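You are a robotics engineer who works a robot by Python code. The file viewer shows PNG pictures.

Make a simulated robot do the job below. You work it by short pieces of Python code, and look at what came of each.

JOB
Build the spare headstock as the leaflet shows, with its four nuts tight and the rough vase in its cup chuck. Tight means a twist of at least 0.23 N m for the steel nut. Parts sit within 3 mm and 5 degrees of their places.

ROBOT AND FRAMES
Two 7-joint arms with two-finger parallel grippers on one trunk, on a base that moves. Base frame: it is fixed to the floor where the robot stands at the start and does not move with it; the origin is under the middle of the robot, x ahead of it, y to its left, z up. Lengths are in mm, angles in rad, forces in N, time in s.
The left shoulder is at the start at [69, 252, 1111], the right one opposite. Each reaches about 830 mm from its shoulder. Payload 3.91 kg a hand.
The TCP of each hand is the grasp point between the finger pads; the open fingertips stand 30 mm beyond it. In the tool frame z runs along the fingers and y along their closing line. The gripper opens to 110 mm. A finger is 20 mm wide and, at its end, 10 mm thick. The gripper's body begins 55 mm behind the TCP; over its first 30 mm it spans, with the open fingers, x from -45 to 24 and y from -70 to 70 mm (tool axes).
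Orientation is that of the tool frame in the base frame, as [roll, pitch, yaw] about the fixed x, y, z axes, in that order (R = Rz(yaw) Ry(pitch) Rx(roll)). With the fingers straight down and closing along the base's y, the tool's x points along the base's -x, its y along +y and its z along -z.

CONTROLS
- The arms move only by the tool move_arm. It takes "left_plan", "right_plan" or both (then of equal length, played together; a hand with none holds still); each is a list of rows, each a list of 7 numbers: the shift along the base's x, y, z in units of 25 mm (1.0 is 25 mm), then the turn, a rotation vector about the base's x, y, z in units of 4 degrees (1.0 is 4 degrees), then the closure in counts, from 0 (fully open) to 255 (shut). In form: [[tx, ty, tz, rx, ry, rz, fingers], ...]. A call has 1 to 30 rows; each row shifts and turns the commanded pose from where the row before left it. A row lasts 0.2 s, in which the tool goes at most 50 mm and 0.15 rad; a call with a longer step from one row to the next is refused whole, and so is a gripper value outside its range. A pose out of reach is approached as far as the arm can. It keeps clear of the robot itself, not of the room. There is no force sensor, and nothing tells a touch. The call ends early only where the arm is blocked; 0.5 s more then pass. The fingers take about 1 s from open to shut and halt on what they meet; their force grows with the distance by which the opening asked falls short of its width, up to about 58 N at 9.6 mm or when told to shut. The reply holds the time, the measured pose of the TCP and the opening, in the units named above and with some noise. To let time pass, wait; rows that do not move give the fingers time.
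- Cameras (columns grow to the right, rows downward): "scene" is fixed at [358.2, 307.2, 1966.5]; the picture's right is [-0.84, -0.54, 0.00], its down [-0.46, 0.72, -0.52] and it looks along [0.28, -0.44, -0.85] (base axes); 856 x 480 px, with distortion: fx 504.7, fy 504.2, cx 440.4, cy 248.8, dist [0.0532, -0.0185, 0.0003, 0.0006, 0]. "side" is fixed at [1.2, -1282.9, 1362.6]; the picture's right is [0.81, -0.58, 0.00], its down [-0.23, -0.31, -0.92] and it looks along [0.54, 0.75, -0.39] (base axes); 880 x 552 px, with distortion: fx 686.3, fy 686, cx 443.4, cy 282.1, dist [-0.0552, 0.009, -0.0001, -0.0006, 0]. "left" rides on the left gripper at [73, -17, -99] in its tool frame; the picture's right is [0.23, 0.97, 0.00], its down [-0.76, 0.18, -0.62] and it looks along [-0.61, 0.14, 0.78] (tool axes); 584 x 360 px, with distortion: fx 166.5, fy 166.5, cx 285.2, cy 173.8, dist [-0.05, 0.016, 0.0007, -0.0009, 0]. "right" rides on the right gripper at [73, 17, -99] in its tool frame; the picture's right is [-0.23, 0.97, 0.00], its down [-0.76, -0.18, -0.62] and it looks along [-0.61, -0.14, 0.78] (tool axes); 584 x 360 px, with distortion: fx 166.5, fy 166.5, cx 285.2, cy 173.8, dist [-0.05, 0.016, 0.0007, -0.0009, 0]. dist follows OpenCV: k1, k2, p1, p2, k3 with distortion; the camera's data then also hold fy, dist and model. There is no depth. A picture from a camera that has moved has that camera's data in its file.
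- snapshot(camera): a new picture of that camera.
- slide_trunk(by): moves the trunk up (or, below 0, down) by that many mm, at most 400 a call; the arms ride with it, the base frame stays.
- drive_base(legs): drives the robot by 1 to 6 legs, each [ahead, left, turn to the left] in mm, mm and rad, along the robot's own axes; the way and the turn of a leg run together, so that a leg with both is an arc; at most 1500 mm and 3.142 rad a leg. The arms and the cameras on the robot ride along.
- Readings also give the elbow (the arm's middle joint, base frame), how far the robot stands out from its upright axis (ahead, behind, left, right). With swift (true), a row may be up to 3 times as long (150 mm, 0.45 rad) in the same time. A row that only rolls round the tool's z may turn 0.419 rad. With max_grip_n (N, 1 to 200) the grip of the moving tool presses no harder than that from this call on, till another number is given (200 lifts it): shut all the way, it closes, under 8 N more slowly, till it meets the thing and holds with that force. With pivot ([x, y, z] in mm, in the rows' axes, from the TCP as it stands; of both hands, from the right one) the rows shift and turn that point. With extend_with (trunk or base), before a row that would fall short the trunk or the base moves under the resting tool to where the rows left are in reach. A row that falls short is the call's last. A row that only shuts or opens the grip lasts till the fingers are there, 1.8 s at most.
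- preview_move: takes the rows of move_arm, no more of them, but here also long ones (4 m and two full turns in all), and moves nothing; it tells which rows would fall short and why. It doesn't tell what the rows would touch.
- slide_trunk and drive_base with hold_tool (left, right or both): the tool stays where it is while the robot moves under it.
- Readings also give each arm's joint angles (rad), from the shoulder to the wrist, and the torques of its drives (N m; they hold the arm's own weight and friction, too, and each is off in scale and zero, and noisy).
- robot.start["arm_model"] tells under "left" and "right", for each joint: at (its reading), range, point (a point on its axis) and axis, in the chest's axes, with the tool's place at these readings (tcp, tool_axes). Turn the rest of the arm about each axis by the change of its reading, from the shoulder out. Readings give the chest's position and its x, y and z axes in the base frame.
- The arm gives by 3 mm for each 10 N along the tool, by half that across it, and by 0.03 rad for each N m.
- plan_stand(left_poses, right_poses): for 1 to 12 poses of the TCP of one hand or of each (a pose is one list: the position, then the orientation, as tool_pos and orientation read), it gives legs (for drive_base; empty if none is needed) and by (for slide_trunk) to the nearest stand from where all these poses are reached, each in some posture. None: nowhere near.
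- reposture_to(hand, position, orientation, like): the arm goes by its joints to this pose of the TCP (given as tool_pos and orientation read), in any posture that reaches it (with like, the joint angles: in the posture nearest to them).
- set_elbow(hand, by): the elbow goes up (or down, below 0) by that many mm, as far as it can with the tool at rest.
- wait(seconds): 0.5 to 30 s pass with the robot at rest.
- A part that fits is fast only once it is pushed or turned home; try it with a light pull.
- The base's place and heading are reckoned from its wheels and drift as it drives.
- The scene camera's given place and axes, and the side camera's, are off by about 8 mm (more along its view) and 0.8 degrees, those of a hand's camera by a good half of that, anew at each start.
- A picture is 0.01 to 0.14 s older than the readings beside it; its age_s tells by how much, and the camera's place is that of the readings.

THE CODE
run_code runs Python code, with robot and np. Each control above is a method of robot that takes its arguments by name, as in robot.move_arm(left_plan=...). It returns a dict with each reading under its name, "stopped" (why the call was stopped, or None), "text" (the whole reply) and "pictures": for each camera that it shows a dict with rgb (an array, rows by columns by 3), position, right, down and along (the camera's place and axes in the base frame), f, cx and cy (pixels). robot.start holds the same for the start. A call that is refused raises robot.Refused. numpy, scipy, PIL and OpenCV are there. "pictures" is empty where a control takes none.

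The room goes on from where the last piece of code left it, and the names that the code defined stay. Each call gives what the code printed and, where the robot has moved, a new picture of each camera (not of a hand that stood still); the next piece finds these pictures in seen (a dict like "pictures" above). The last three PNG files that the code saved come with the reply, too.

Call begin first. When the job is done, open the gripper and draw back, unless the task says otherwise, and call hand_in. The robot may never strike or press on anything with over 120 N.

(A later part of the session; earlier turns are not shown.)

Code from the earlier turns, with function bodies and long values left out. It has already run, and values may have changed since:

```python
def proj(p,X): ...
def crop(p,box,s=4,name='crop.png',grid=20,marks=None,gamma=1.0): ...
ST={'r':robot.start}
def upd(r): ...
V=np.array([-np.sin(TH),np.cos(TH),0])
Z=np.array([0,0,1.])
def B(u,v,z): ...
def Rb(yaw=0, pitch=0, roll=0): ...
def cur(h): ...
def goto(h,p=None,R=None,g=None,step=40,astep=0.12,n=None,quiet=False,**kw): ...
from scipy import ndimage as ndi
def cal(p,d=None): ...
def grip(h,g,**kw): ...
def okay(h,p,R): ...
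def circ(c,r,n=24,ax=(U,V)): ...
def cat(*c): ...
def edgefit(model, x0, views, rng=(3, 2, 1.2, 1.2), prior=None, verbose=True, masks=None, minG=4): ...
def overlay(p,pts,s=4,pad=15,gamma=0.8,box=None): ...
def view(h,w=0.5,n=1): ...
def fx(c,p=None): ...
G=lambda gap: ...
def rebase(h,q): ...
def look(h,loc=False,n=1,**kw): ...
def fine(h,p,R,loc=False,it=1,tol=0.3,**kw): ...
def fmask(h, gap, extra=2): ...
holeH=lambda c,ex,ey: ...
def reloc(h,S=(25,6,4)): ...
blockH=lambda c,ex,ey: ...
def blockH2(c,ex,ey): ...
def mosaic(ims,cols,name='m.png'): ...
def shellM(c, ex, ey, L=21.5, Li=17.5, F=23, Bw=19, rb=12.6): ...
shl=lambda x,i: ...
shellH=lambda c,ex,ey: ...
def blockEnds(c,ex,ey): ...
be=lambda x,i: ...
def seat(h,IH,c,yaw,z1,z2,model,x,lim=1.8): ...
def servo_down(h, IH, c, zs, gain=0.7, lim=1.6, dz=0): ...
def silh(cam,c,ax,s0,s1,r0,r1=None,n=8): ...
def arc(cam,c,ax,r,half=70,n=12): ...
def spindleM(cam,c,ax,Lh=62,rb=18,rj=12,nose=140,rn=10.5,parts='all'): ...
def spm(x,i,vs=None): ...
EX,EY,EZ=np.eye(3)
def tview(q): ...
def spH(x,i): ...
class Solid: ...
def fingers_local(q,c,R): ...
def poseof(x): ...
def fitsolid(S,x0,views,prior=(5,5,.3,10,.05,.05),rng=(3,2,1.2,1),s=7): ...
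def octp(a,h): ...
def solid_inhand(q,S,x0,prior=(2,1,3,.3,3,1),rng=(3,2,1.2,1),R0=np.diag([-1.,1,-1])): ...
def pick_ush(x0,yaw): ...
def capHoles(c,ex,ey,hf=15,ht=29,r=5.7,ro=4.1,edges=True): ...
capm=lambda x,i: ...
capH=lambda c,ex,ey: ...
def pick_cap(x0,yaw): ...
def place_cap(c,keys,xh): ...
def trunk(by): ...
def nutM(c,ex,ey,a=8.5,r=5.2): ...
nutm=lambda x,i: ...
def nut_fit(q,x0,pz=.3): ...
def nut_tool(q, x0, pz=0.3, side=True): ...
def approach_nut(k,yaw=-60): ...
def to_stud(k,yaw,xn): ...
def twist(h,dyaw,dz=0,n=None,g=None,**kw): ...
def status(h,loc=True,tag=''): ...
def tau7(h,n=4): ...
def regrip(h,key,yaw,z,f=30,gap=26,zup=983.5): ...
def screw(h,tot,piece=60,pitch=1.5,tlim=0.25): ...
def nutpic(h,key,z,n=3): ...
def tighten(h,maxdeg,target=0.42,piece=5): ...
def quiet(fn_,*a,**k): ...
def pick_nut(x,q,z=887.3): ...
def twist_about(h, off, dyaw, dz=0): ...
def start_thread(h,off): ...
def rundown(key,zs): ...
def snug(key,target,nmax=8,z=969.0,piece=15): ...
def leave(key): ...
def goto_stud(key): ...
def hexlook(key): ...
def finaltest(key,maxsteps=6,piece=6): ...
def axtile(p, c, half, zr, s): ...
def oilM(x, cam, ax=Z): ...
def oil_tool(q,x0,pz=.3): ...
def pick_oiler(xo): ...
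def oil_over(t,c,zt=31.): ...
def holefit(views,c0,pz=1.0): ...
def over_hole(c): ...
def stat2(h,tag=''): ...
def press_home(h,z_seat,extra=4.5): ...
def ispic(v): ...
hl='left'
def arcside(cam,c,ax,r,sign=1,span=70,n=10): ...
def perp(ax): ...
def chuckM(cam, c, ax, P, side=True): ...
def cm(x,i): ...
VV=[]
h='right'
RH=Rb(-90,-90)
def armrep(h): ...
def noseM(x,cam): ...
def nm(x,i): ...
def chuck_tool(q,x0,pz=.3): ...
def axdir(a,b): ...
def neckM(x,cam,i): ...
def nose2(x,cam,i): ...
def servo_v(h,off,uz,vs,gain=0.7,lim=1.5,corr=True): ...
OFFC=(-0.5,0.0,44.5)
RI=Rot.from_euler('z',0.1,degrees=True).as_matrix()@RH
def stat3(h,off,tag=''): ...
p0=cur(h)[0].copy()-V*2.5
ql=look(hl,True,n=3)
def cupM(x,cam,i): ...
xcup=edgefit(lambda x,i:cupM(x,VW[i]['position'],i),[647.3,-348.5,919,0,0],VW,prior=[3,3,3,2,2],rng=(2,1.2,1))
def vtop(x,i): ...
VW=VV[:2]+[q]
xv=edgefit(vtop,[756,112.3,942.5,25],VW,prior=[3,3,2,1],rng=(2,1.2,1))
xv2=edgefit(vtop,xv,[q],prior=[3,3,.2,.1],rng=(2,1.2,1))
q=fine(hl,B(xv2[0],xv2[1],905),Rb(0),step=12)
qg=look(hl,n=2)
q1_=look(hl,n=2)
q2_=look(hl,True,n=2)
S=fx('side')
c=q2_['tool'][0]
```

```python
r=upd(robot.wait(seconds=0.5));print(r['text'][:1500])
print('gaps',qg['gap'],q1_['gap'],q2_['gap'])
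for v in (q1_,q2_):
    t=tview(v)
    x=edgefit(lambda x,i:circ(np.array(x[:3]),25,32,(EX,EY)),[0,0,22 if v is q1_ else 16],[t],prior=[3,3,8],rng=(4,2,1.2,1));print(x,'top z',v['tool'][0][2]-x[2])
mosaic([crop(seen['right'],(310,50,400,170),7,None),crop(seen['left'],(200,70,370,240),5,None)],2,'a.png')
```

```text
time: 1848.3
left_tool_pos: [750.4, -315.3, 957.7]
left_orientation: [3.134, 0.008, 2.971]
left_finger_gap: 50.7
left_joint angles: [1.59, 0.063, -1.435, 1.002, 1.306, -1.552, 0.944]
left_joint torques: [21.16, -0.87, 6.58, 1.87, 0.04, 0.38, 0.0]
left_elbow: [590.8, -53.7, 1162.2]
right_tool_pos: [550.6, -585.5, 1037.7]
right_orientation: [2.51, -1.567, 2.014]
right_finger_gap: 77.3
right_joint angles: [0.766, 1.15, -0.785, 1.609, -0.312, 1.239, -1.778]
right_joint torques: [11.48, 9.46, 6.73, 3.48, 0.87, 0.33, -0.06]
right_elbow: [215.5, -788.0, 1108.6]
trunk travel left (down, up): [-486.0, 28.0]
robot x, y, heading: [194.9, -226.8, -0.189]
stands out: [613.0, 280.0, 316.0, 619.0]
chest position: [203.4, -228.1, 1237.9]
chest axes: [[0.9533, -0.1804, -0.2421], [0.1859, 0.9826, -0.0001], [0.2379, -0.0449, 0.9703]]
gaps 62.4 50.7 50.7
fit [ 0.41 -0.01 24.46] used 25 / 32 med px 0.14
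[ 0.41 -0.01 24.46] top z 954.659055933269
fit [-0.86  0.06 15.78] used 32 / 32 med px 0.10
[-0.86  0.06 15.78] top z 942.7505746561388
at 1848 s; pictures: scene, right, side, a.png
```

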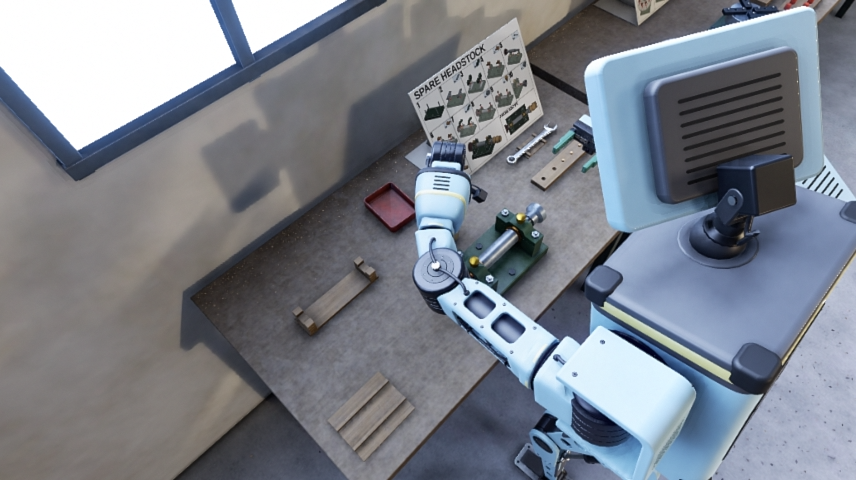

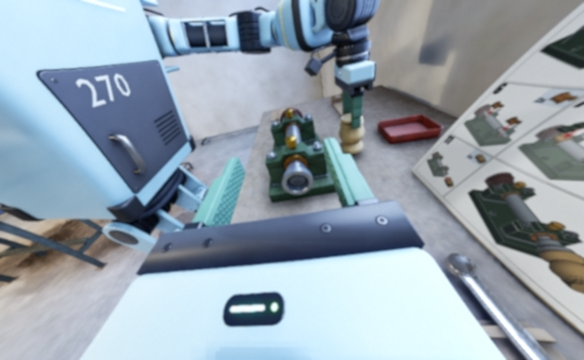

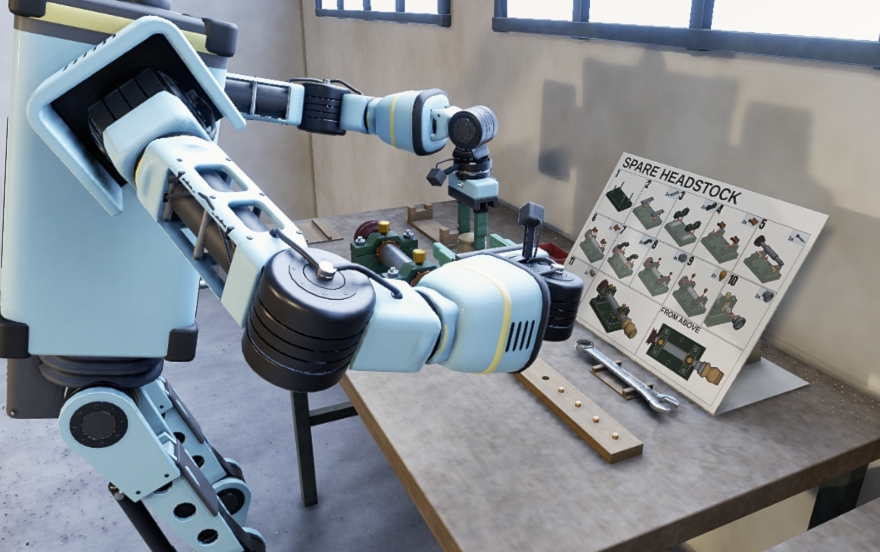

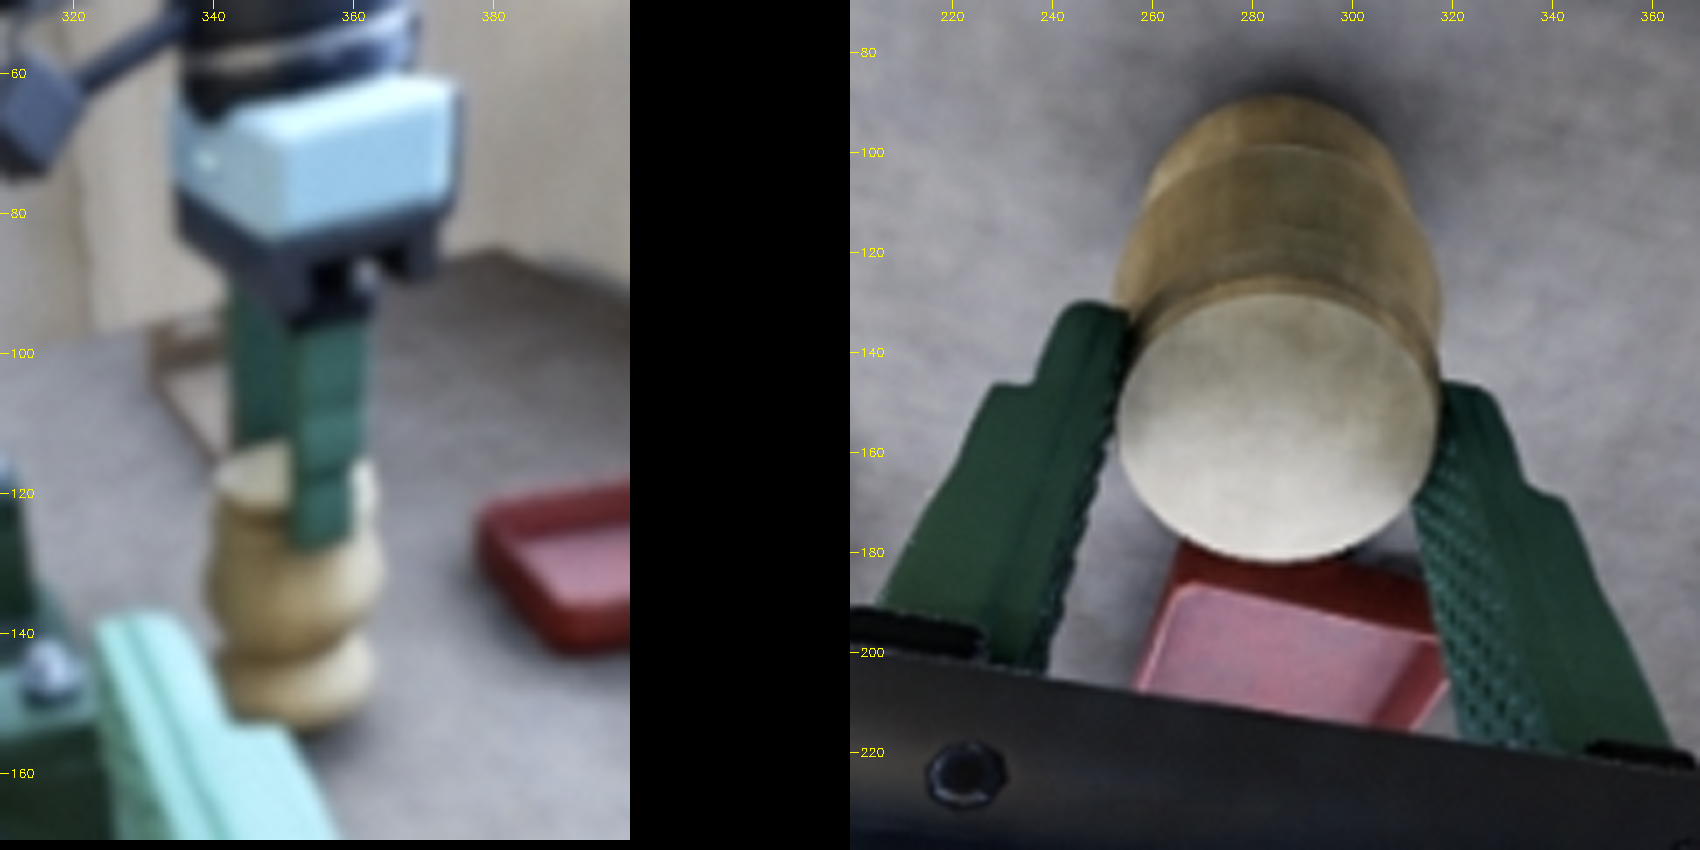

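```python
grip(hl,G(92))
rebase(hl,look(hl,True))
goto(hl,cur(hl)[0]+Z*40,step=10,quiet=True);q=look(hl,True,n=2)
xv=edgefit(vtop,[797.5,-170.2,942.75,25],[q],prior=[3,3,.2,.1],rng=(2,1.2,1))
goto(hl,B(770,-120,1080),Rb(0),step=25,quiet=True)
goto(hl,B(620,150,1100),Rb(0),step=35,quiet=True)
goto(h,B(660,-430,1060),Rb(-90),astep=0.1,quiet=True,g=G(92))
goto(h,B(xv[0],xv[1],1050),Rb(-90),step=30,quiet=True)
q=fine(h,B(xv[0],xv[1],990),Rb(-90),loc=True,step=20)
xv2=edgefit(vtop,xv,[q],prior=[3,3,.2,.1],rng=(2,1.2,1))
mosaic([overlay(q,vtop(xv2,0)[0],14,8)],1,'a.png')
```

```text
left gap 91.8
locate n 111 med px 0.13 shift [ 0.58 -0.06  0.2 ] rot [-0.08 -0.07 -0.1 ] -> tool [ 797.18 -170.15  956.77]
left est [ 797.18 -170.15  956.77] minus cmd [ 0.72 -0.16 -0.83] rot [-0.13 -0.01 -0.06]
locate n 142 med px 0.13 shift [0.36 0.6  0.52] rot [-0.09 -0.02 -0.06] -> tool [ 797.26 -170.24  997.46]
left est [ 797.26 -170.24  997.46] minus cmd [ 0.08 -0.09  0.68] rot [0.03 0.04 0.  ]
fit [ 796.96 -169.7   942.77   25.02] used 32 / 32 med px 0.04
locate n 47 med px 0.15 shift [ 0.11 -0.1   0.25] rot [0.03 0.06 0.03] -> tool [ 796.38 -171.21  986.43]
right est [ 796.38 -171.21  986.43] minus cmd [-0.57 -1.51 -3.57] rot [ 0.05 -0.3  -0.23]
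locate n 54 med px 0.18 shift [ 0.58 -0.15  0.49] rot [-0.02 -0.01 -0.04] -> tool [ 797.15 -169.02  989.68]
right est [ 797.15 -169.02  989.68] minus cmd [ 0.19  0.69 -0.32] rot [-0.17 -0.09  0.07]
fit [ 796.48 -170.03  942.83   25.18] used 31 / 32 med px 0.14
at 1864 s; pictures: scene, right, left, side, a.png
```

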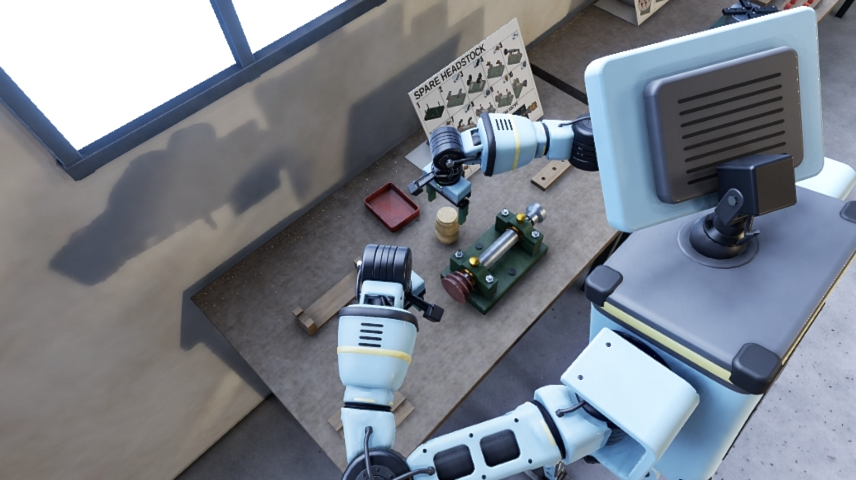

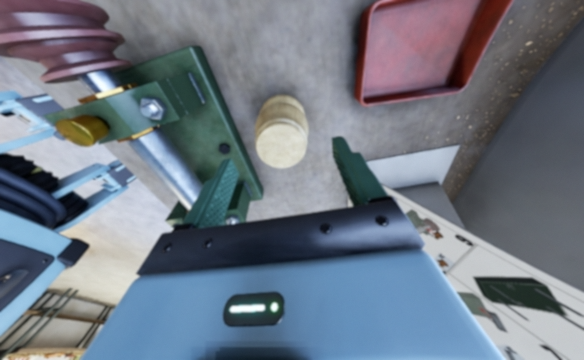

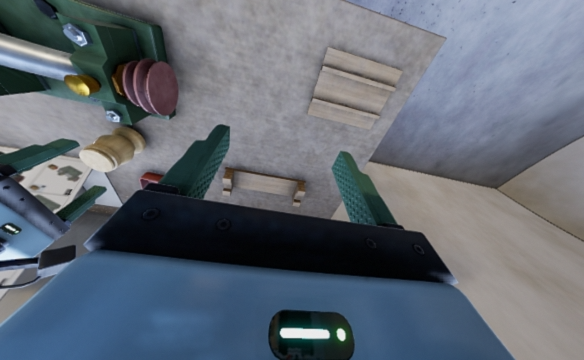

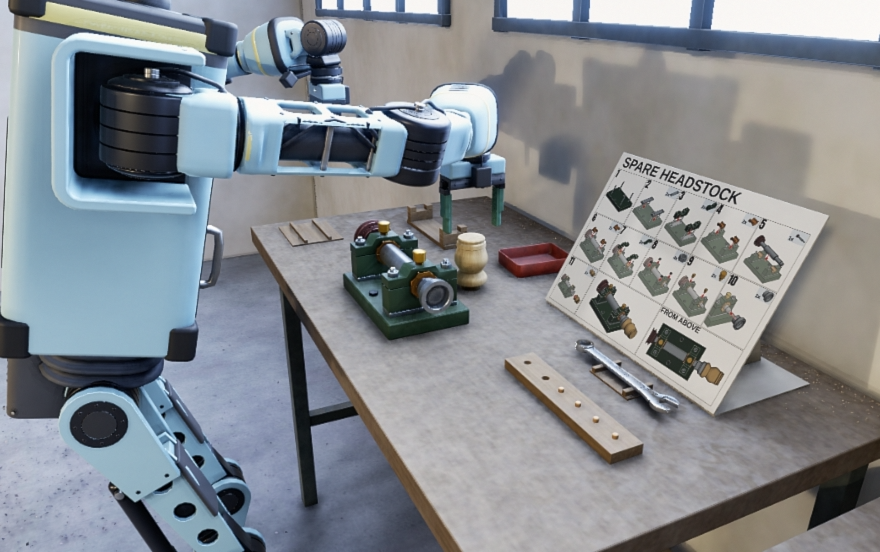

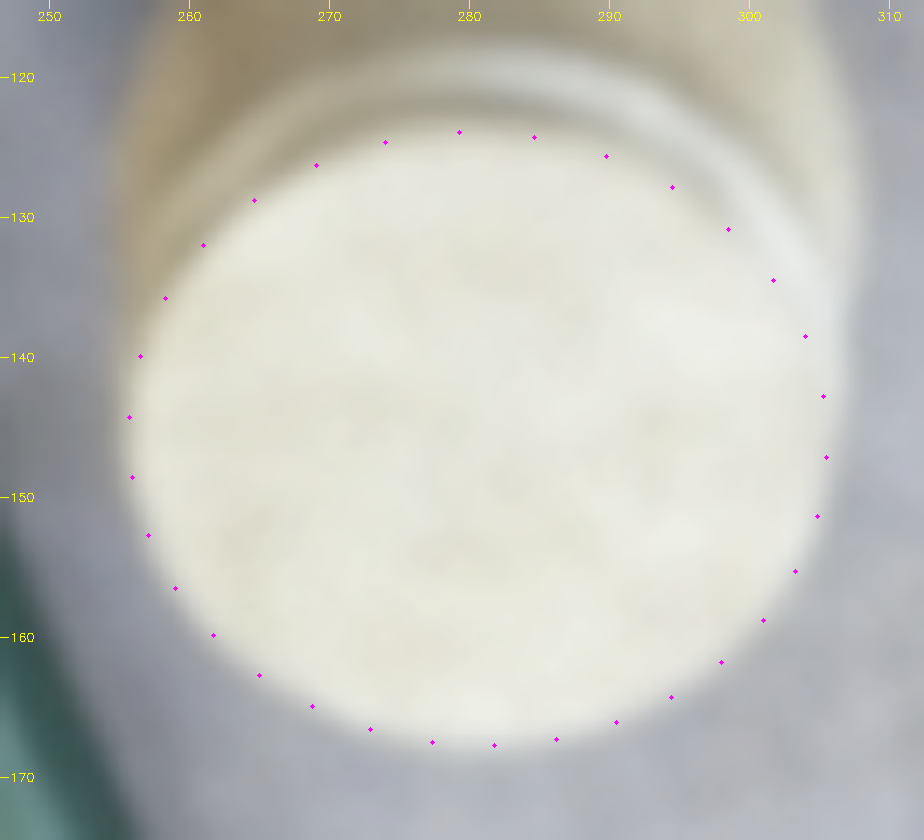

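```python
cv_=(796.7,-169.9)
prof=[]
for zt in (938,933,928,922,916,910,904,898,890,875,861):
    q=quiet(fine,h,B(*cv_,zt+30),Rb(-90),loc=True,step=10,tol=0.6)
    quiet(grip,h,255,max_grip_n=10);upd(robot.wait(seconds=0.5));g=ST['r']['right_finger_gap']
    prof.append((q['tool'][0][2]-30,g));print('tip z %.1f gap %.1f'%prof[-1])
    quiet(grip,h,G(80))
```

```text
tip z 938.9 gap 51.2
tip z 932.4 gap 51.1
tip z 928.2 gap 51.5
tip z 922.1 gap 52.0
tip z 915.4 gap 54.7
tip z 909.6 gap 57.9
tip z 904.3 gap 60.1
tip z 898.1 gap 62.6
tip z 889.8 gap 62.9
tip z 875.2 gap 63.1
tip z 860.7 gap 63.2
at 1920 s; pictures: scene, right, side
```

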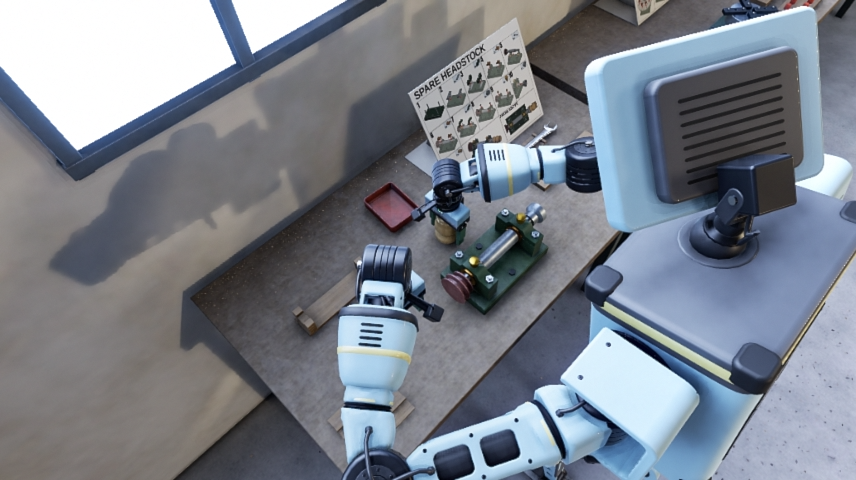

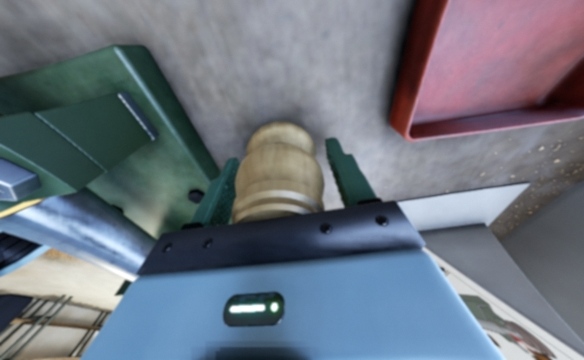

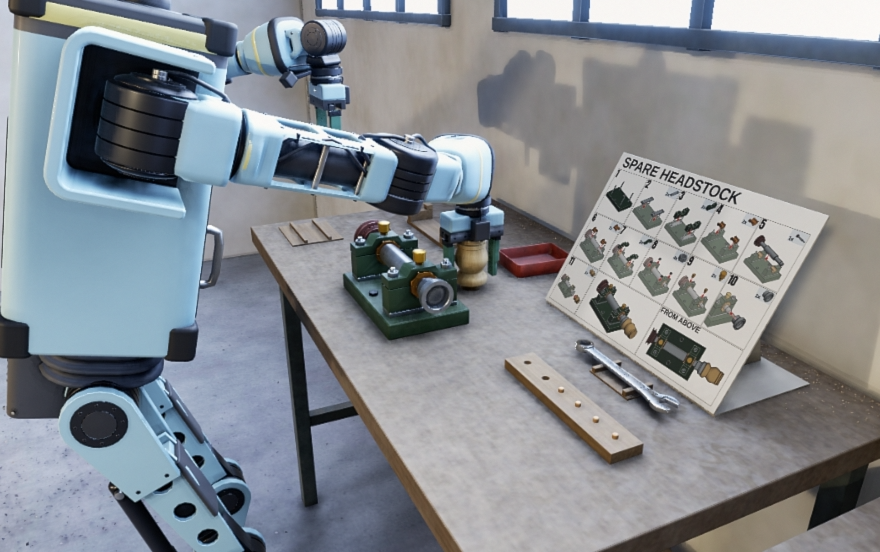

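```python
def vase_tool(q,x0,pz=3,tilt=False):
    t=tview(q)
    def m(x,i):
        return circ(np.array(x[:3]),25.1,32,(EX,EY))
    x=edgefit(m,x0,[t],prior=[3,3,pz],rng=(3,2,1.2,1),verbose=False,masks=[fmask('right',q['gap'],1)[0]])
    return x,t
q=quiet(fine,h,B(*cv_,985),Rb(-90),loc=True,step=12)
xv2=edgefit(vtop,xv2,[q],prior=[3,3,.2,.1],rng=(2,1.2,1))
q=fine(h,B(xv2[0],xv2[1],954.5),Rb(-90),loc=True,step=10,g=G(70))
grip(h,255,max_grip_n=20);grip(h,255,max_grip_n=200)
TV=[];xq=np.array([0,0,11.8])
def vcheck(tag):
    global xq
    q=cal(view(h,n=2));xq,t=vase_tool(q,xq);TV.append(q);print(tag,'top in tool',xq,'gap',q['gap'],'tool z %.1f'%q['tool'][0][2]);return q
vcheck('gripped')
goto(h,cur(h)[0]+Z*6,step=3,quiet=True);vcheck('lifted 6')
upd(robot.wait(seconds=3));vcheck('waited')
for i in range(2):
    goto(h,cur(h)[0]+V*20,step=10,quiet=True);goto(h,cur(h)[0]-V*20,step=10,quiet=True)
vcheck('moved')
mosaic([crop(v,(235,80,330,200),5,None) for v in TV],4,'a.png')
```

```text
fit [ 797.18 -169.85  942.86   25.23] used 30 / 32 med px 0.12
locate n 33 med px 0.22 shift [0.3  0.44 0.8 ] rot [0.02 0.08 0.05] -> tool [ 796.79 -170.05  954.32]
right est [ 796.79 -170.05  954.32] minus cmd [-0.39 -0.2  -0.18] rot [0.29 0.35 0.09]
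locate n 31 med px 0.19 shift [ 0.07 -0.08 -0.14] rot [-0.    0.02  0.07] -> tool [ 797.71 -169.7   953.96]
right est [ 797.71 -169.7   953.96] minus cmd [ 0.53  0.15 -0.54] rot [-0.09 -0.05  0.11]
right gap 51.3
right gap 51.2
gripped top in tool [ 0.12  0.54 10.51] gap 50.9 tool z 954.1
lifted 6 top in tool [0.52 0.87 9.94] gap 50.9 tool z 959.1
waited top in tool [ 0.37  0.79 10.16] gap 50.9 tool z 958.9
moved top in tool [ 0.21  0.62 10.35] gap 50.9 tool z 960.1
at 1938 s; pictures: scene, right, side, a.png
```

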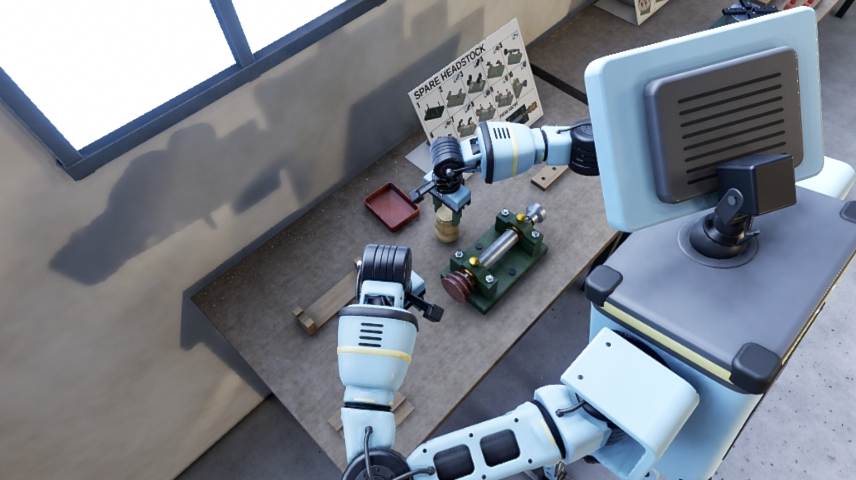

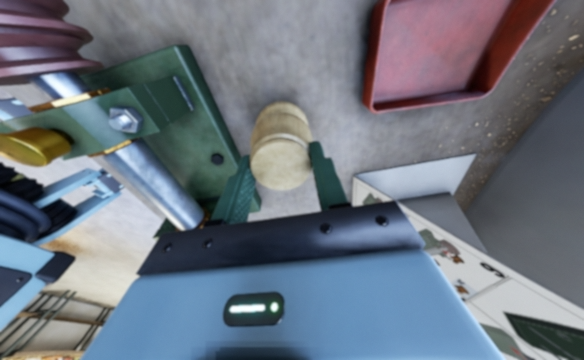

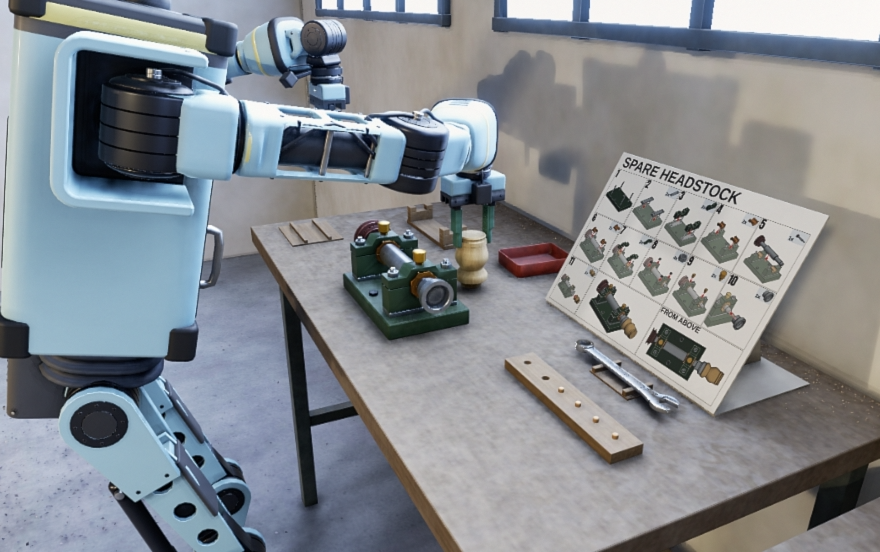

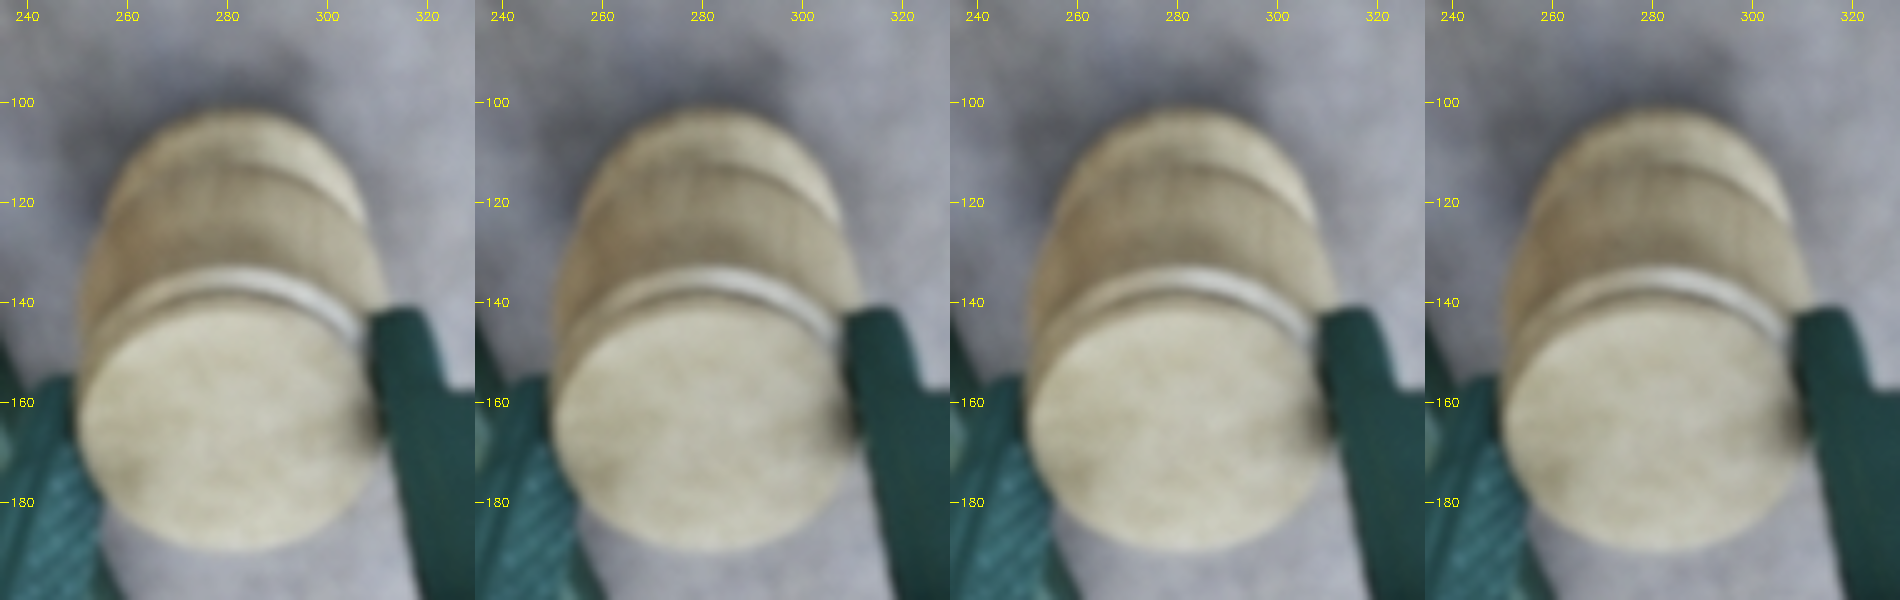

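```python
def vguard(tag):
    q=vcheck(tag)
    assert abs(xq[2]-10.3)<2 and q['gap']>49.5,'slip'
    return q
TV=[]
goto(h,B(797,-170,985),Rb(-90),step=8,quiet=True);vguard('up')
goto(h,B(790,-415,985),Rb(-90),step=15,quiet=True);vguard('leg1')
goto(h,B(648,-440,985),Rb(-90),step=15,quiet=True)
goto(h,B(648,-500,980),Rb(-90),step=15,quiet=True);vguard('leg2')
goto(h,B(648,-500,972),Rb(-90,-25),astep=0.06,quiet=True);vguard('25')
goto(h,B(648,-500,955),Rb(-90,-50),astep=0.06,quiet=True);vguard('50')
mosaic([crop(v,(235,80,330,200),4,None) for v in TV],5,'a.png');armrep(h)
```

```text
up top in tool [ 0.51  0.78 10.01] gap 50.9 tool z 984.2
leg1 top in tool [3.35 0.9  7.19] gap 50.9 tool z 984.0
Traceback (most recent call last):
  File "code156", line 8, in <module>
    goto(h,B(790,-415,985),Rb(-90),step=15,quiet=True);vguard('leg1')
                                                       ~~~~~~^^^^^^^^
  File "code156", line 4, in vguard
    assert abs(xq[2]-10.3)<2 and q['gap']>49.5,'slip'
           ^^^^^^^^^^^^^^^^^^^^^^^^^^^^^^^^^^^
AssertionError: slip
at 1944 s; pictures: scene, right, side
```

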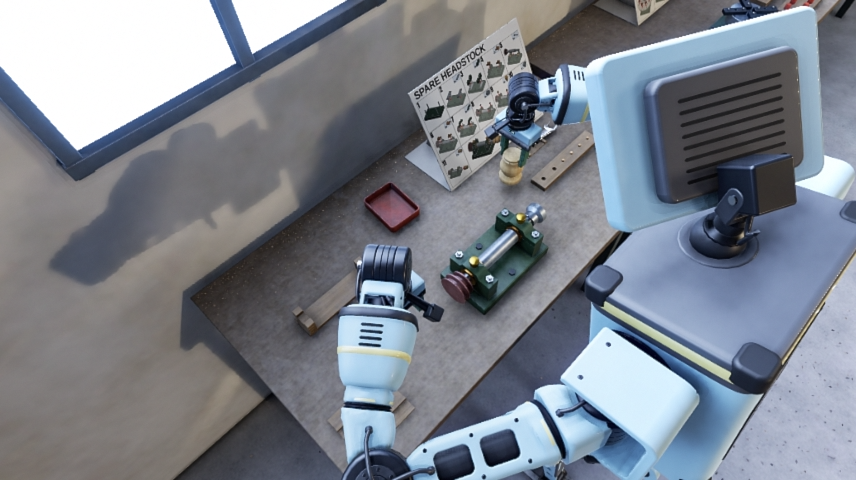

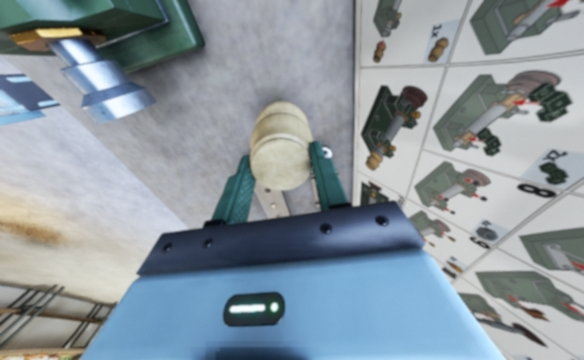

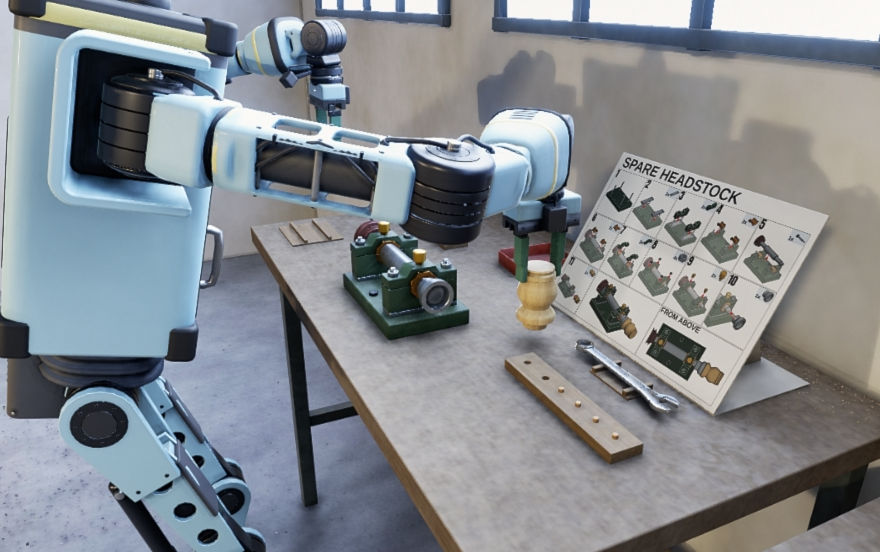

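```python
VP=[(0,25.1),(8.5,27.5),(18,27.5),(44.5,31.8),(84.5,31.8),(102,19.5)]
def vase_over(q,x):
    t=tview(q);c=np.array(x[:3]);cam=t['position']
    return t,cat(circ(c,25.1,32,(EX,EY)),arcside(cam,c+EZ*47,EZ,31.8,span=70),arcside(cam,c+EZ*86,EZ,31.5,span=60))[0]
ims=[]
for v in TV:
    t,pts=vase_over(v,[0.2,0.6,10.5]);ims.append(crop(v,(235,90,330,200),9,None,marks=proj(t,pts)))
mosaic(ims,2,'a.png')
```

```text
at 1944 s; pictures: a.png
```

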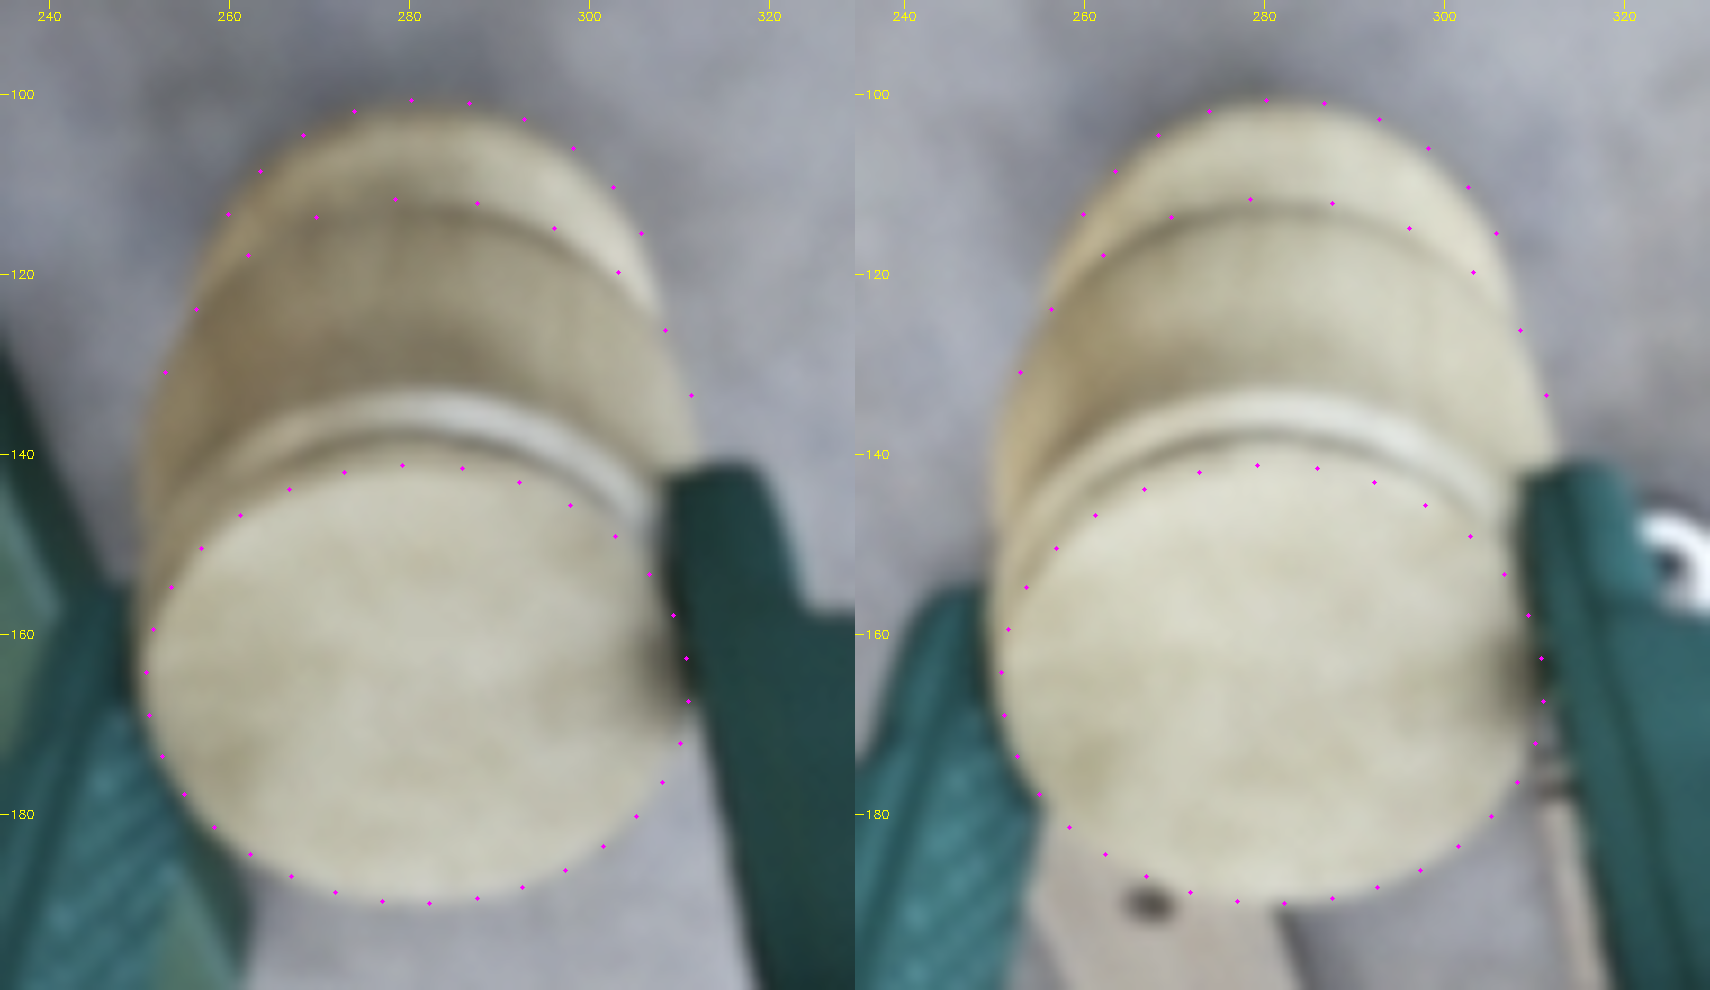

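```python
def vrows(q):
    im=q['rgb'][:,276:286].astype(float).mean(1);s=np.arange(0,im.shape[0]-1,0.1)
    pr=np.stack([np.interp(s,np.arange(im.shape[0]),im[:,c]) for c in range(3)],1)
    g=np.linalg.norm(ndi.gaussian_filter1d(pr,8,axis=0,order=1),axis=1)
    return [round(float(s[(s>a)&(s<b)][g[(s>a)&(s<b)].argmax()]),1) for a,b in((96,107),(185,195))]
print([vrows(v) for v in TV])
def vguard(tag):
    q=cal(view(h,n=2));TV.append(q);r=vrows(q);print(tag,r,'gap',q['gap'])
    assert abs(r[0]-101.3)<2.2 and abs(r[1]-190.2)<1.8 and q['gap']>49.5,'slip'
    return q
TV=[]
try:
    goto(h,B(648,-440,985),Rb(-90),step=15,quiet=True)
    goto(h,B(648,-500,980),Rb(-90),step=15,quiet=True);vguard('leg2')
    goto(h,B(648,-500,972),Rb(-90,-25),astep=0.06,quiet=True);vguard('25')
    goto(h,B(648,-500,958),Rb(-90,-50),astep=0.06,quiet=True);vguard('50')
finally:
    mosaic([crop(v,(235,90,330,200),6,None,marks=proj(*vase_over(v,[0.2,0.6,10.5]))) for v in TV],3,'a.png');armrep(h)
```

```text
[[103.1, 189.7], [101.7, 189.9]]
leg2 [101.5, 189.8] gap 50.9
25 [101.2, 189.8] gap 50.9
50 [100.8, 189.9] gap 50.9
q [1.065, 1.251, -1.105, 1.712, -0.939, 1.089, -1.457] elbow [ 365.47 -742.75 1151.4 ]
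at 1953 s; pictures: scene, right, side, a.png
```

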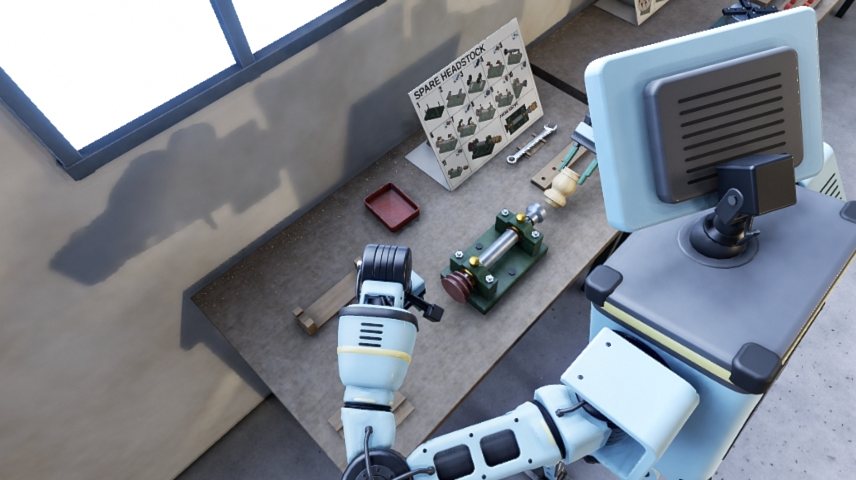

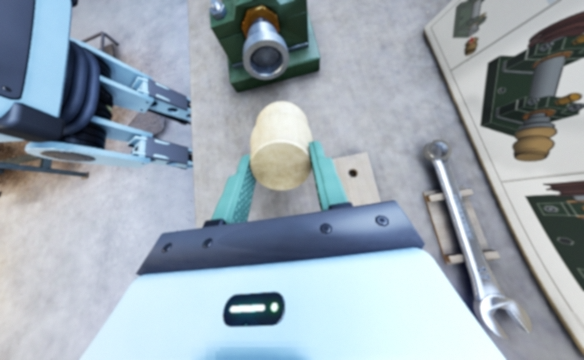

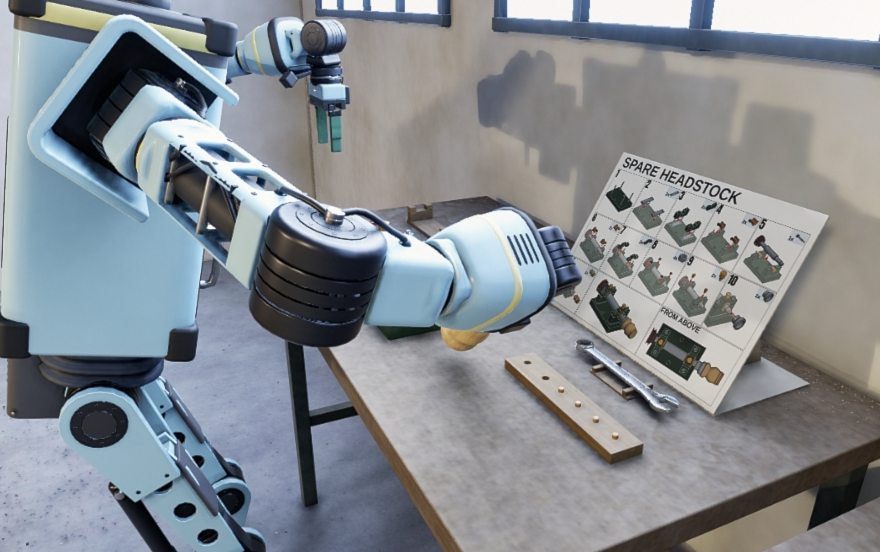

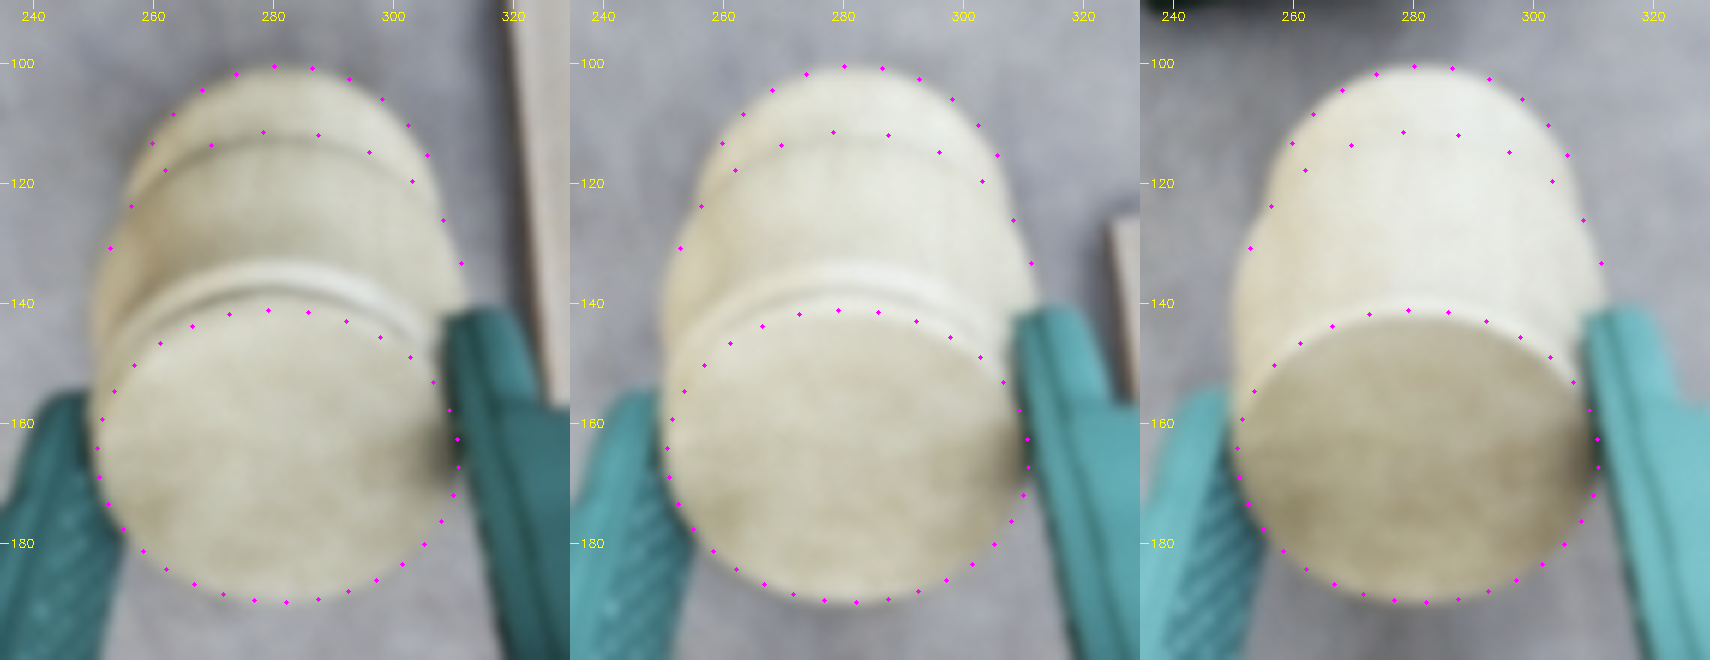

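```python
TV=[]
goto(h,B(647,-497,950),Rb(-90,-75),astep=0.06,quiet=True);vguard('75')
goto(h,B(647,-492,945),RI,astep=0.06,quiet=True);vguard('90');armrep(h)
goto(h,B(647,-485,930),RI,step=8)
goto(h,B(647,-482,920),RI,step=5);armrep(h)
LVs=[]
goto(hl,B(640,-200,1080),Rb(-90),step=35,quiet=True,g=G(100))
goto(hl,B(648,-305,1030),Rb(-90,10),step=20,quiet=True);LVs.append(look(hl,True,n=3))
if okay(hl,B(635,-385,1020),Rb(0,25)):
    goto(hl,B(640,-340,1050),Rb(-30,15),step=20,quiet=True)
    goto(hl,B(635,-385,1020),Rb(0,25),step=15,quiet=True);LVs.append(look(hl,True,n=3))
ims=[]
for v in LVs:
    c=proj(v,B(647.5,-385,920)[None])[0]
    ims.append(crop(v,(c[0]-80,c[1]-55,c[0]+80,c[1]+55),6,None))
mosaic(ims,2,'a.png')
```

```text
75 [100.5, 189.9] gap 50.9
90 [100.7, 189.5] gap 50.9
q [0.794, 1.054, -0.981, 1.335, -0.286, 1.368, -2.007] elbow [ 371.61 -713.24 1082.7 ]
right at [ 647.76 -486.28  929.3 ] err [ 0.76 -1.28 -0.7 ] rot err deg [-0.13  0.09 -0.53] gap 50.9
right at [ 647.28 -482.6   919.9 ] err [ 0.28 -0.6  -0.1 ] rot err deg [-0.15  0.06 -0.47] gap 50.9
q [0.78, 0.997, -0.99, 1.279, -0.311, 1.372, -2.04] elbow [ 375.16 -702.21 1069.6 ]
locate n 111 med px 0.07 shift [ 0.76  0.27 -0.6 ] rot [-0.05  0.03 -0.03] -> tool [ 649.48 -303.94 1029.98]
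left est [ 649.48 -303.94 1029.98] minus cmd [ 1.48  1.06 -0.02] rot [ 0.23  0.01 -0.15]
not reachable: left hand would fall short: row 8 (row 8: the arm would meet the robot's body; short by 5.0 mm and 0.105 rad; no clear posture reaches the last pose from here; it does with the base -71.0 mm ahead and -71.0 to the left; it does with the tool turned by [-0.227, 0.035, -0.105] rad about the base axes; with extend_with the robot looks for a place from which the rows are in reach)
at 1965 s; pictures: scene, right, left, side, a.png
```

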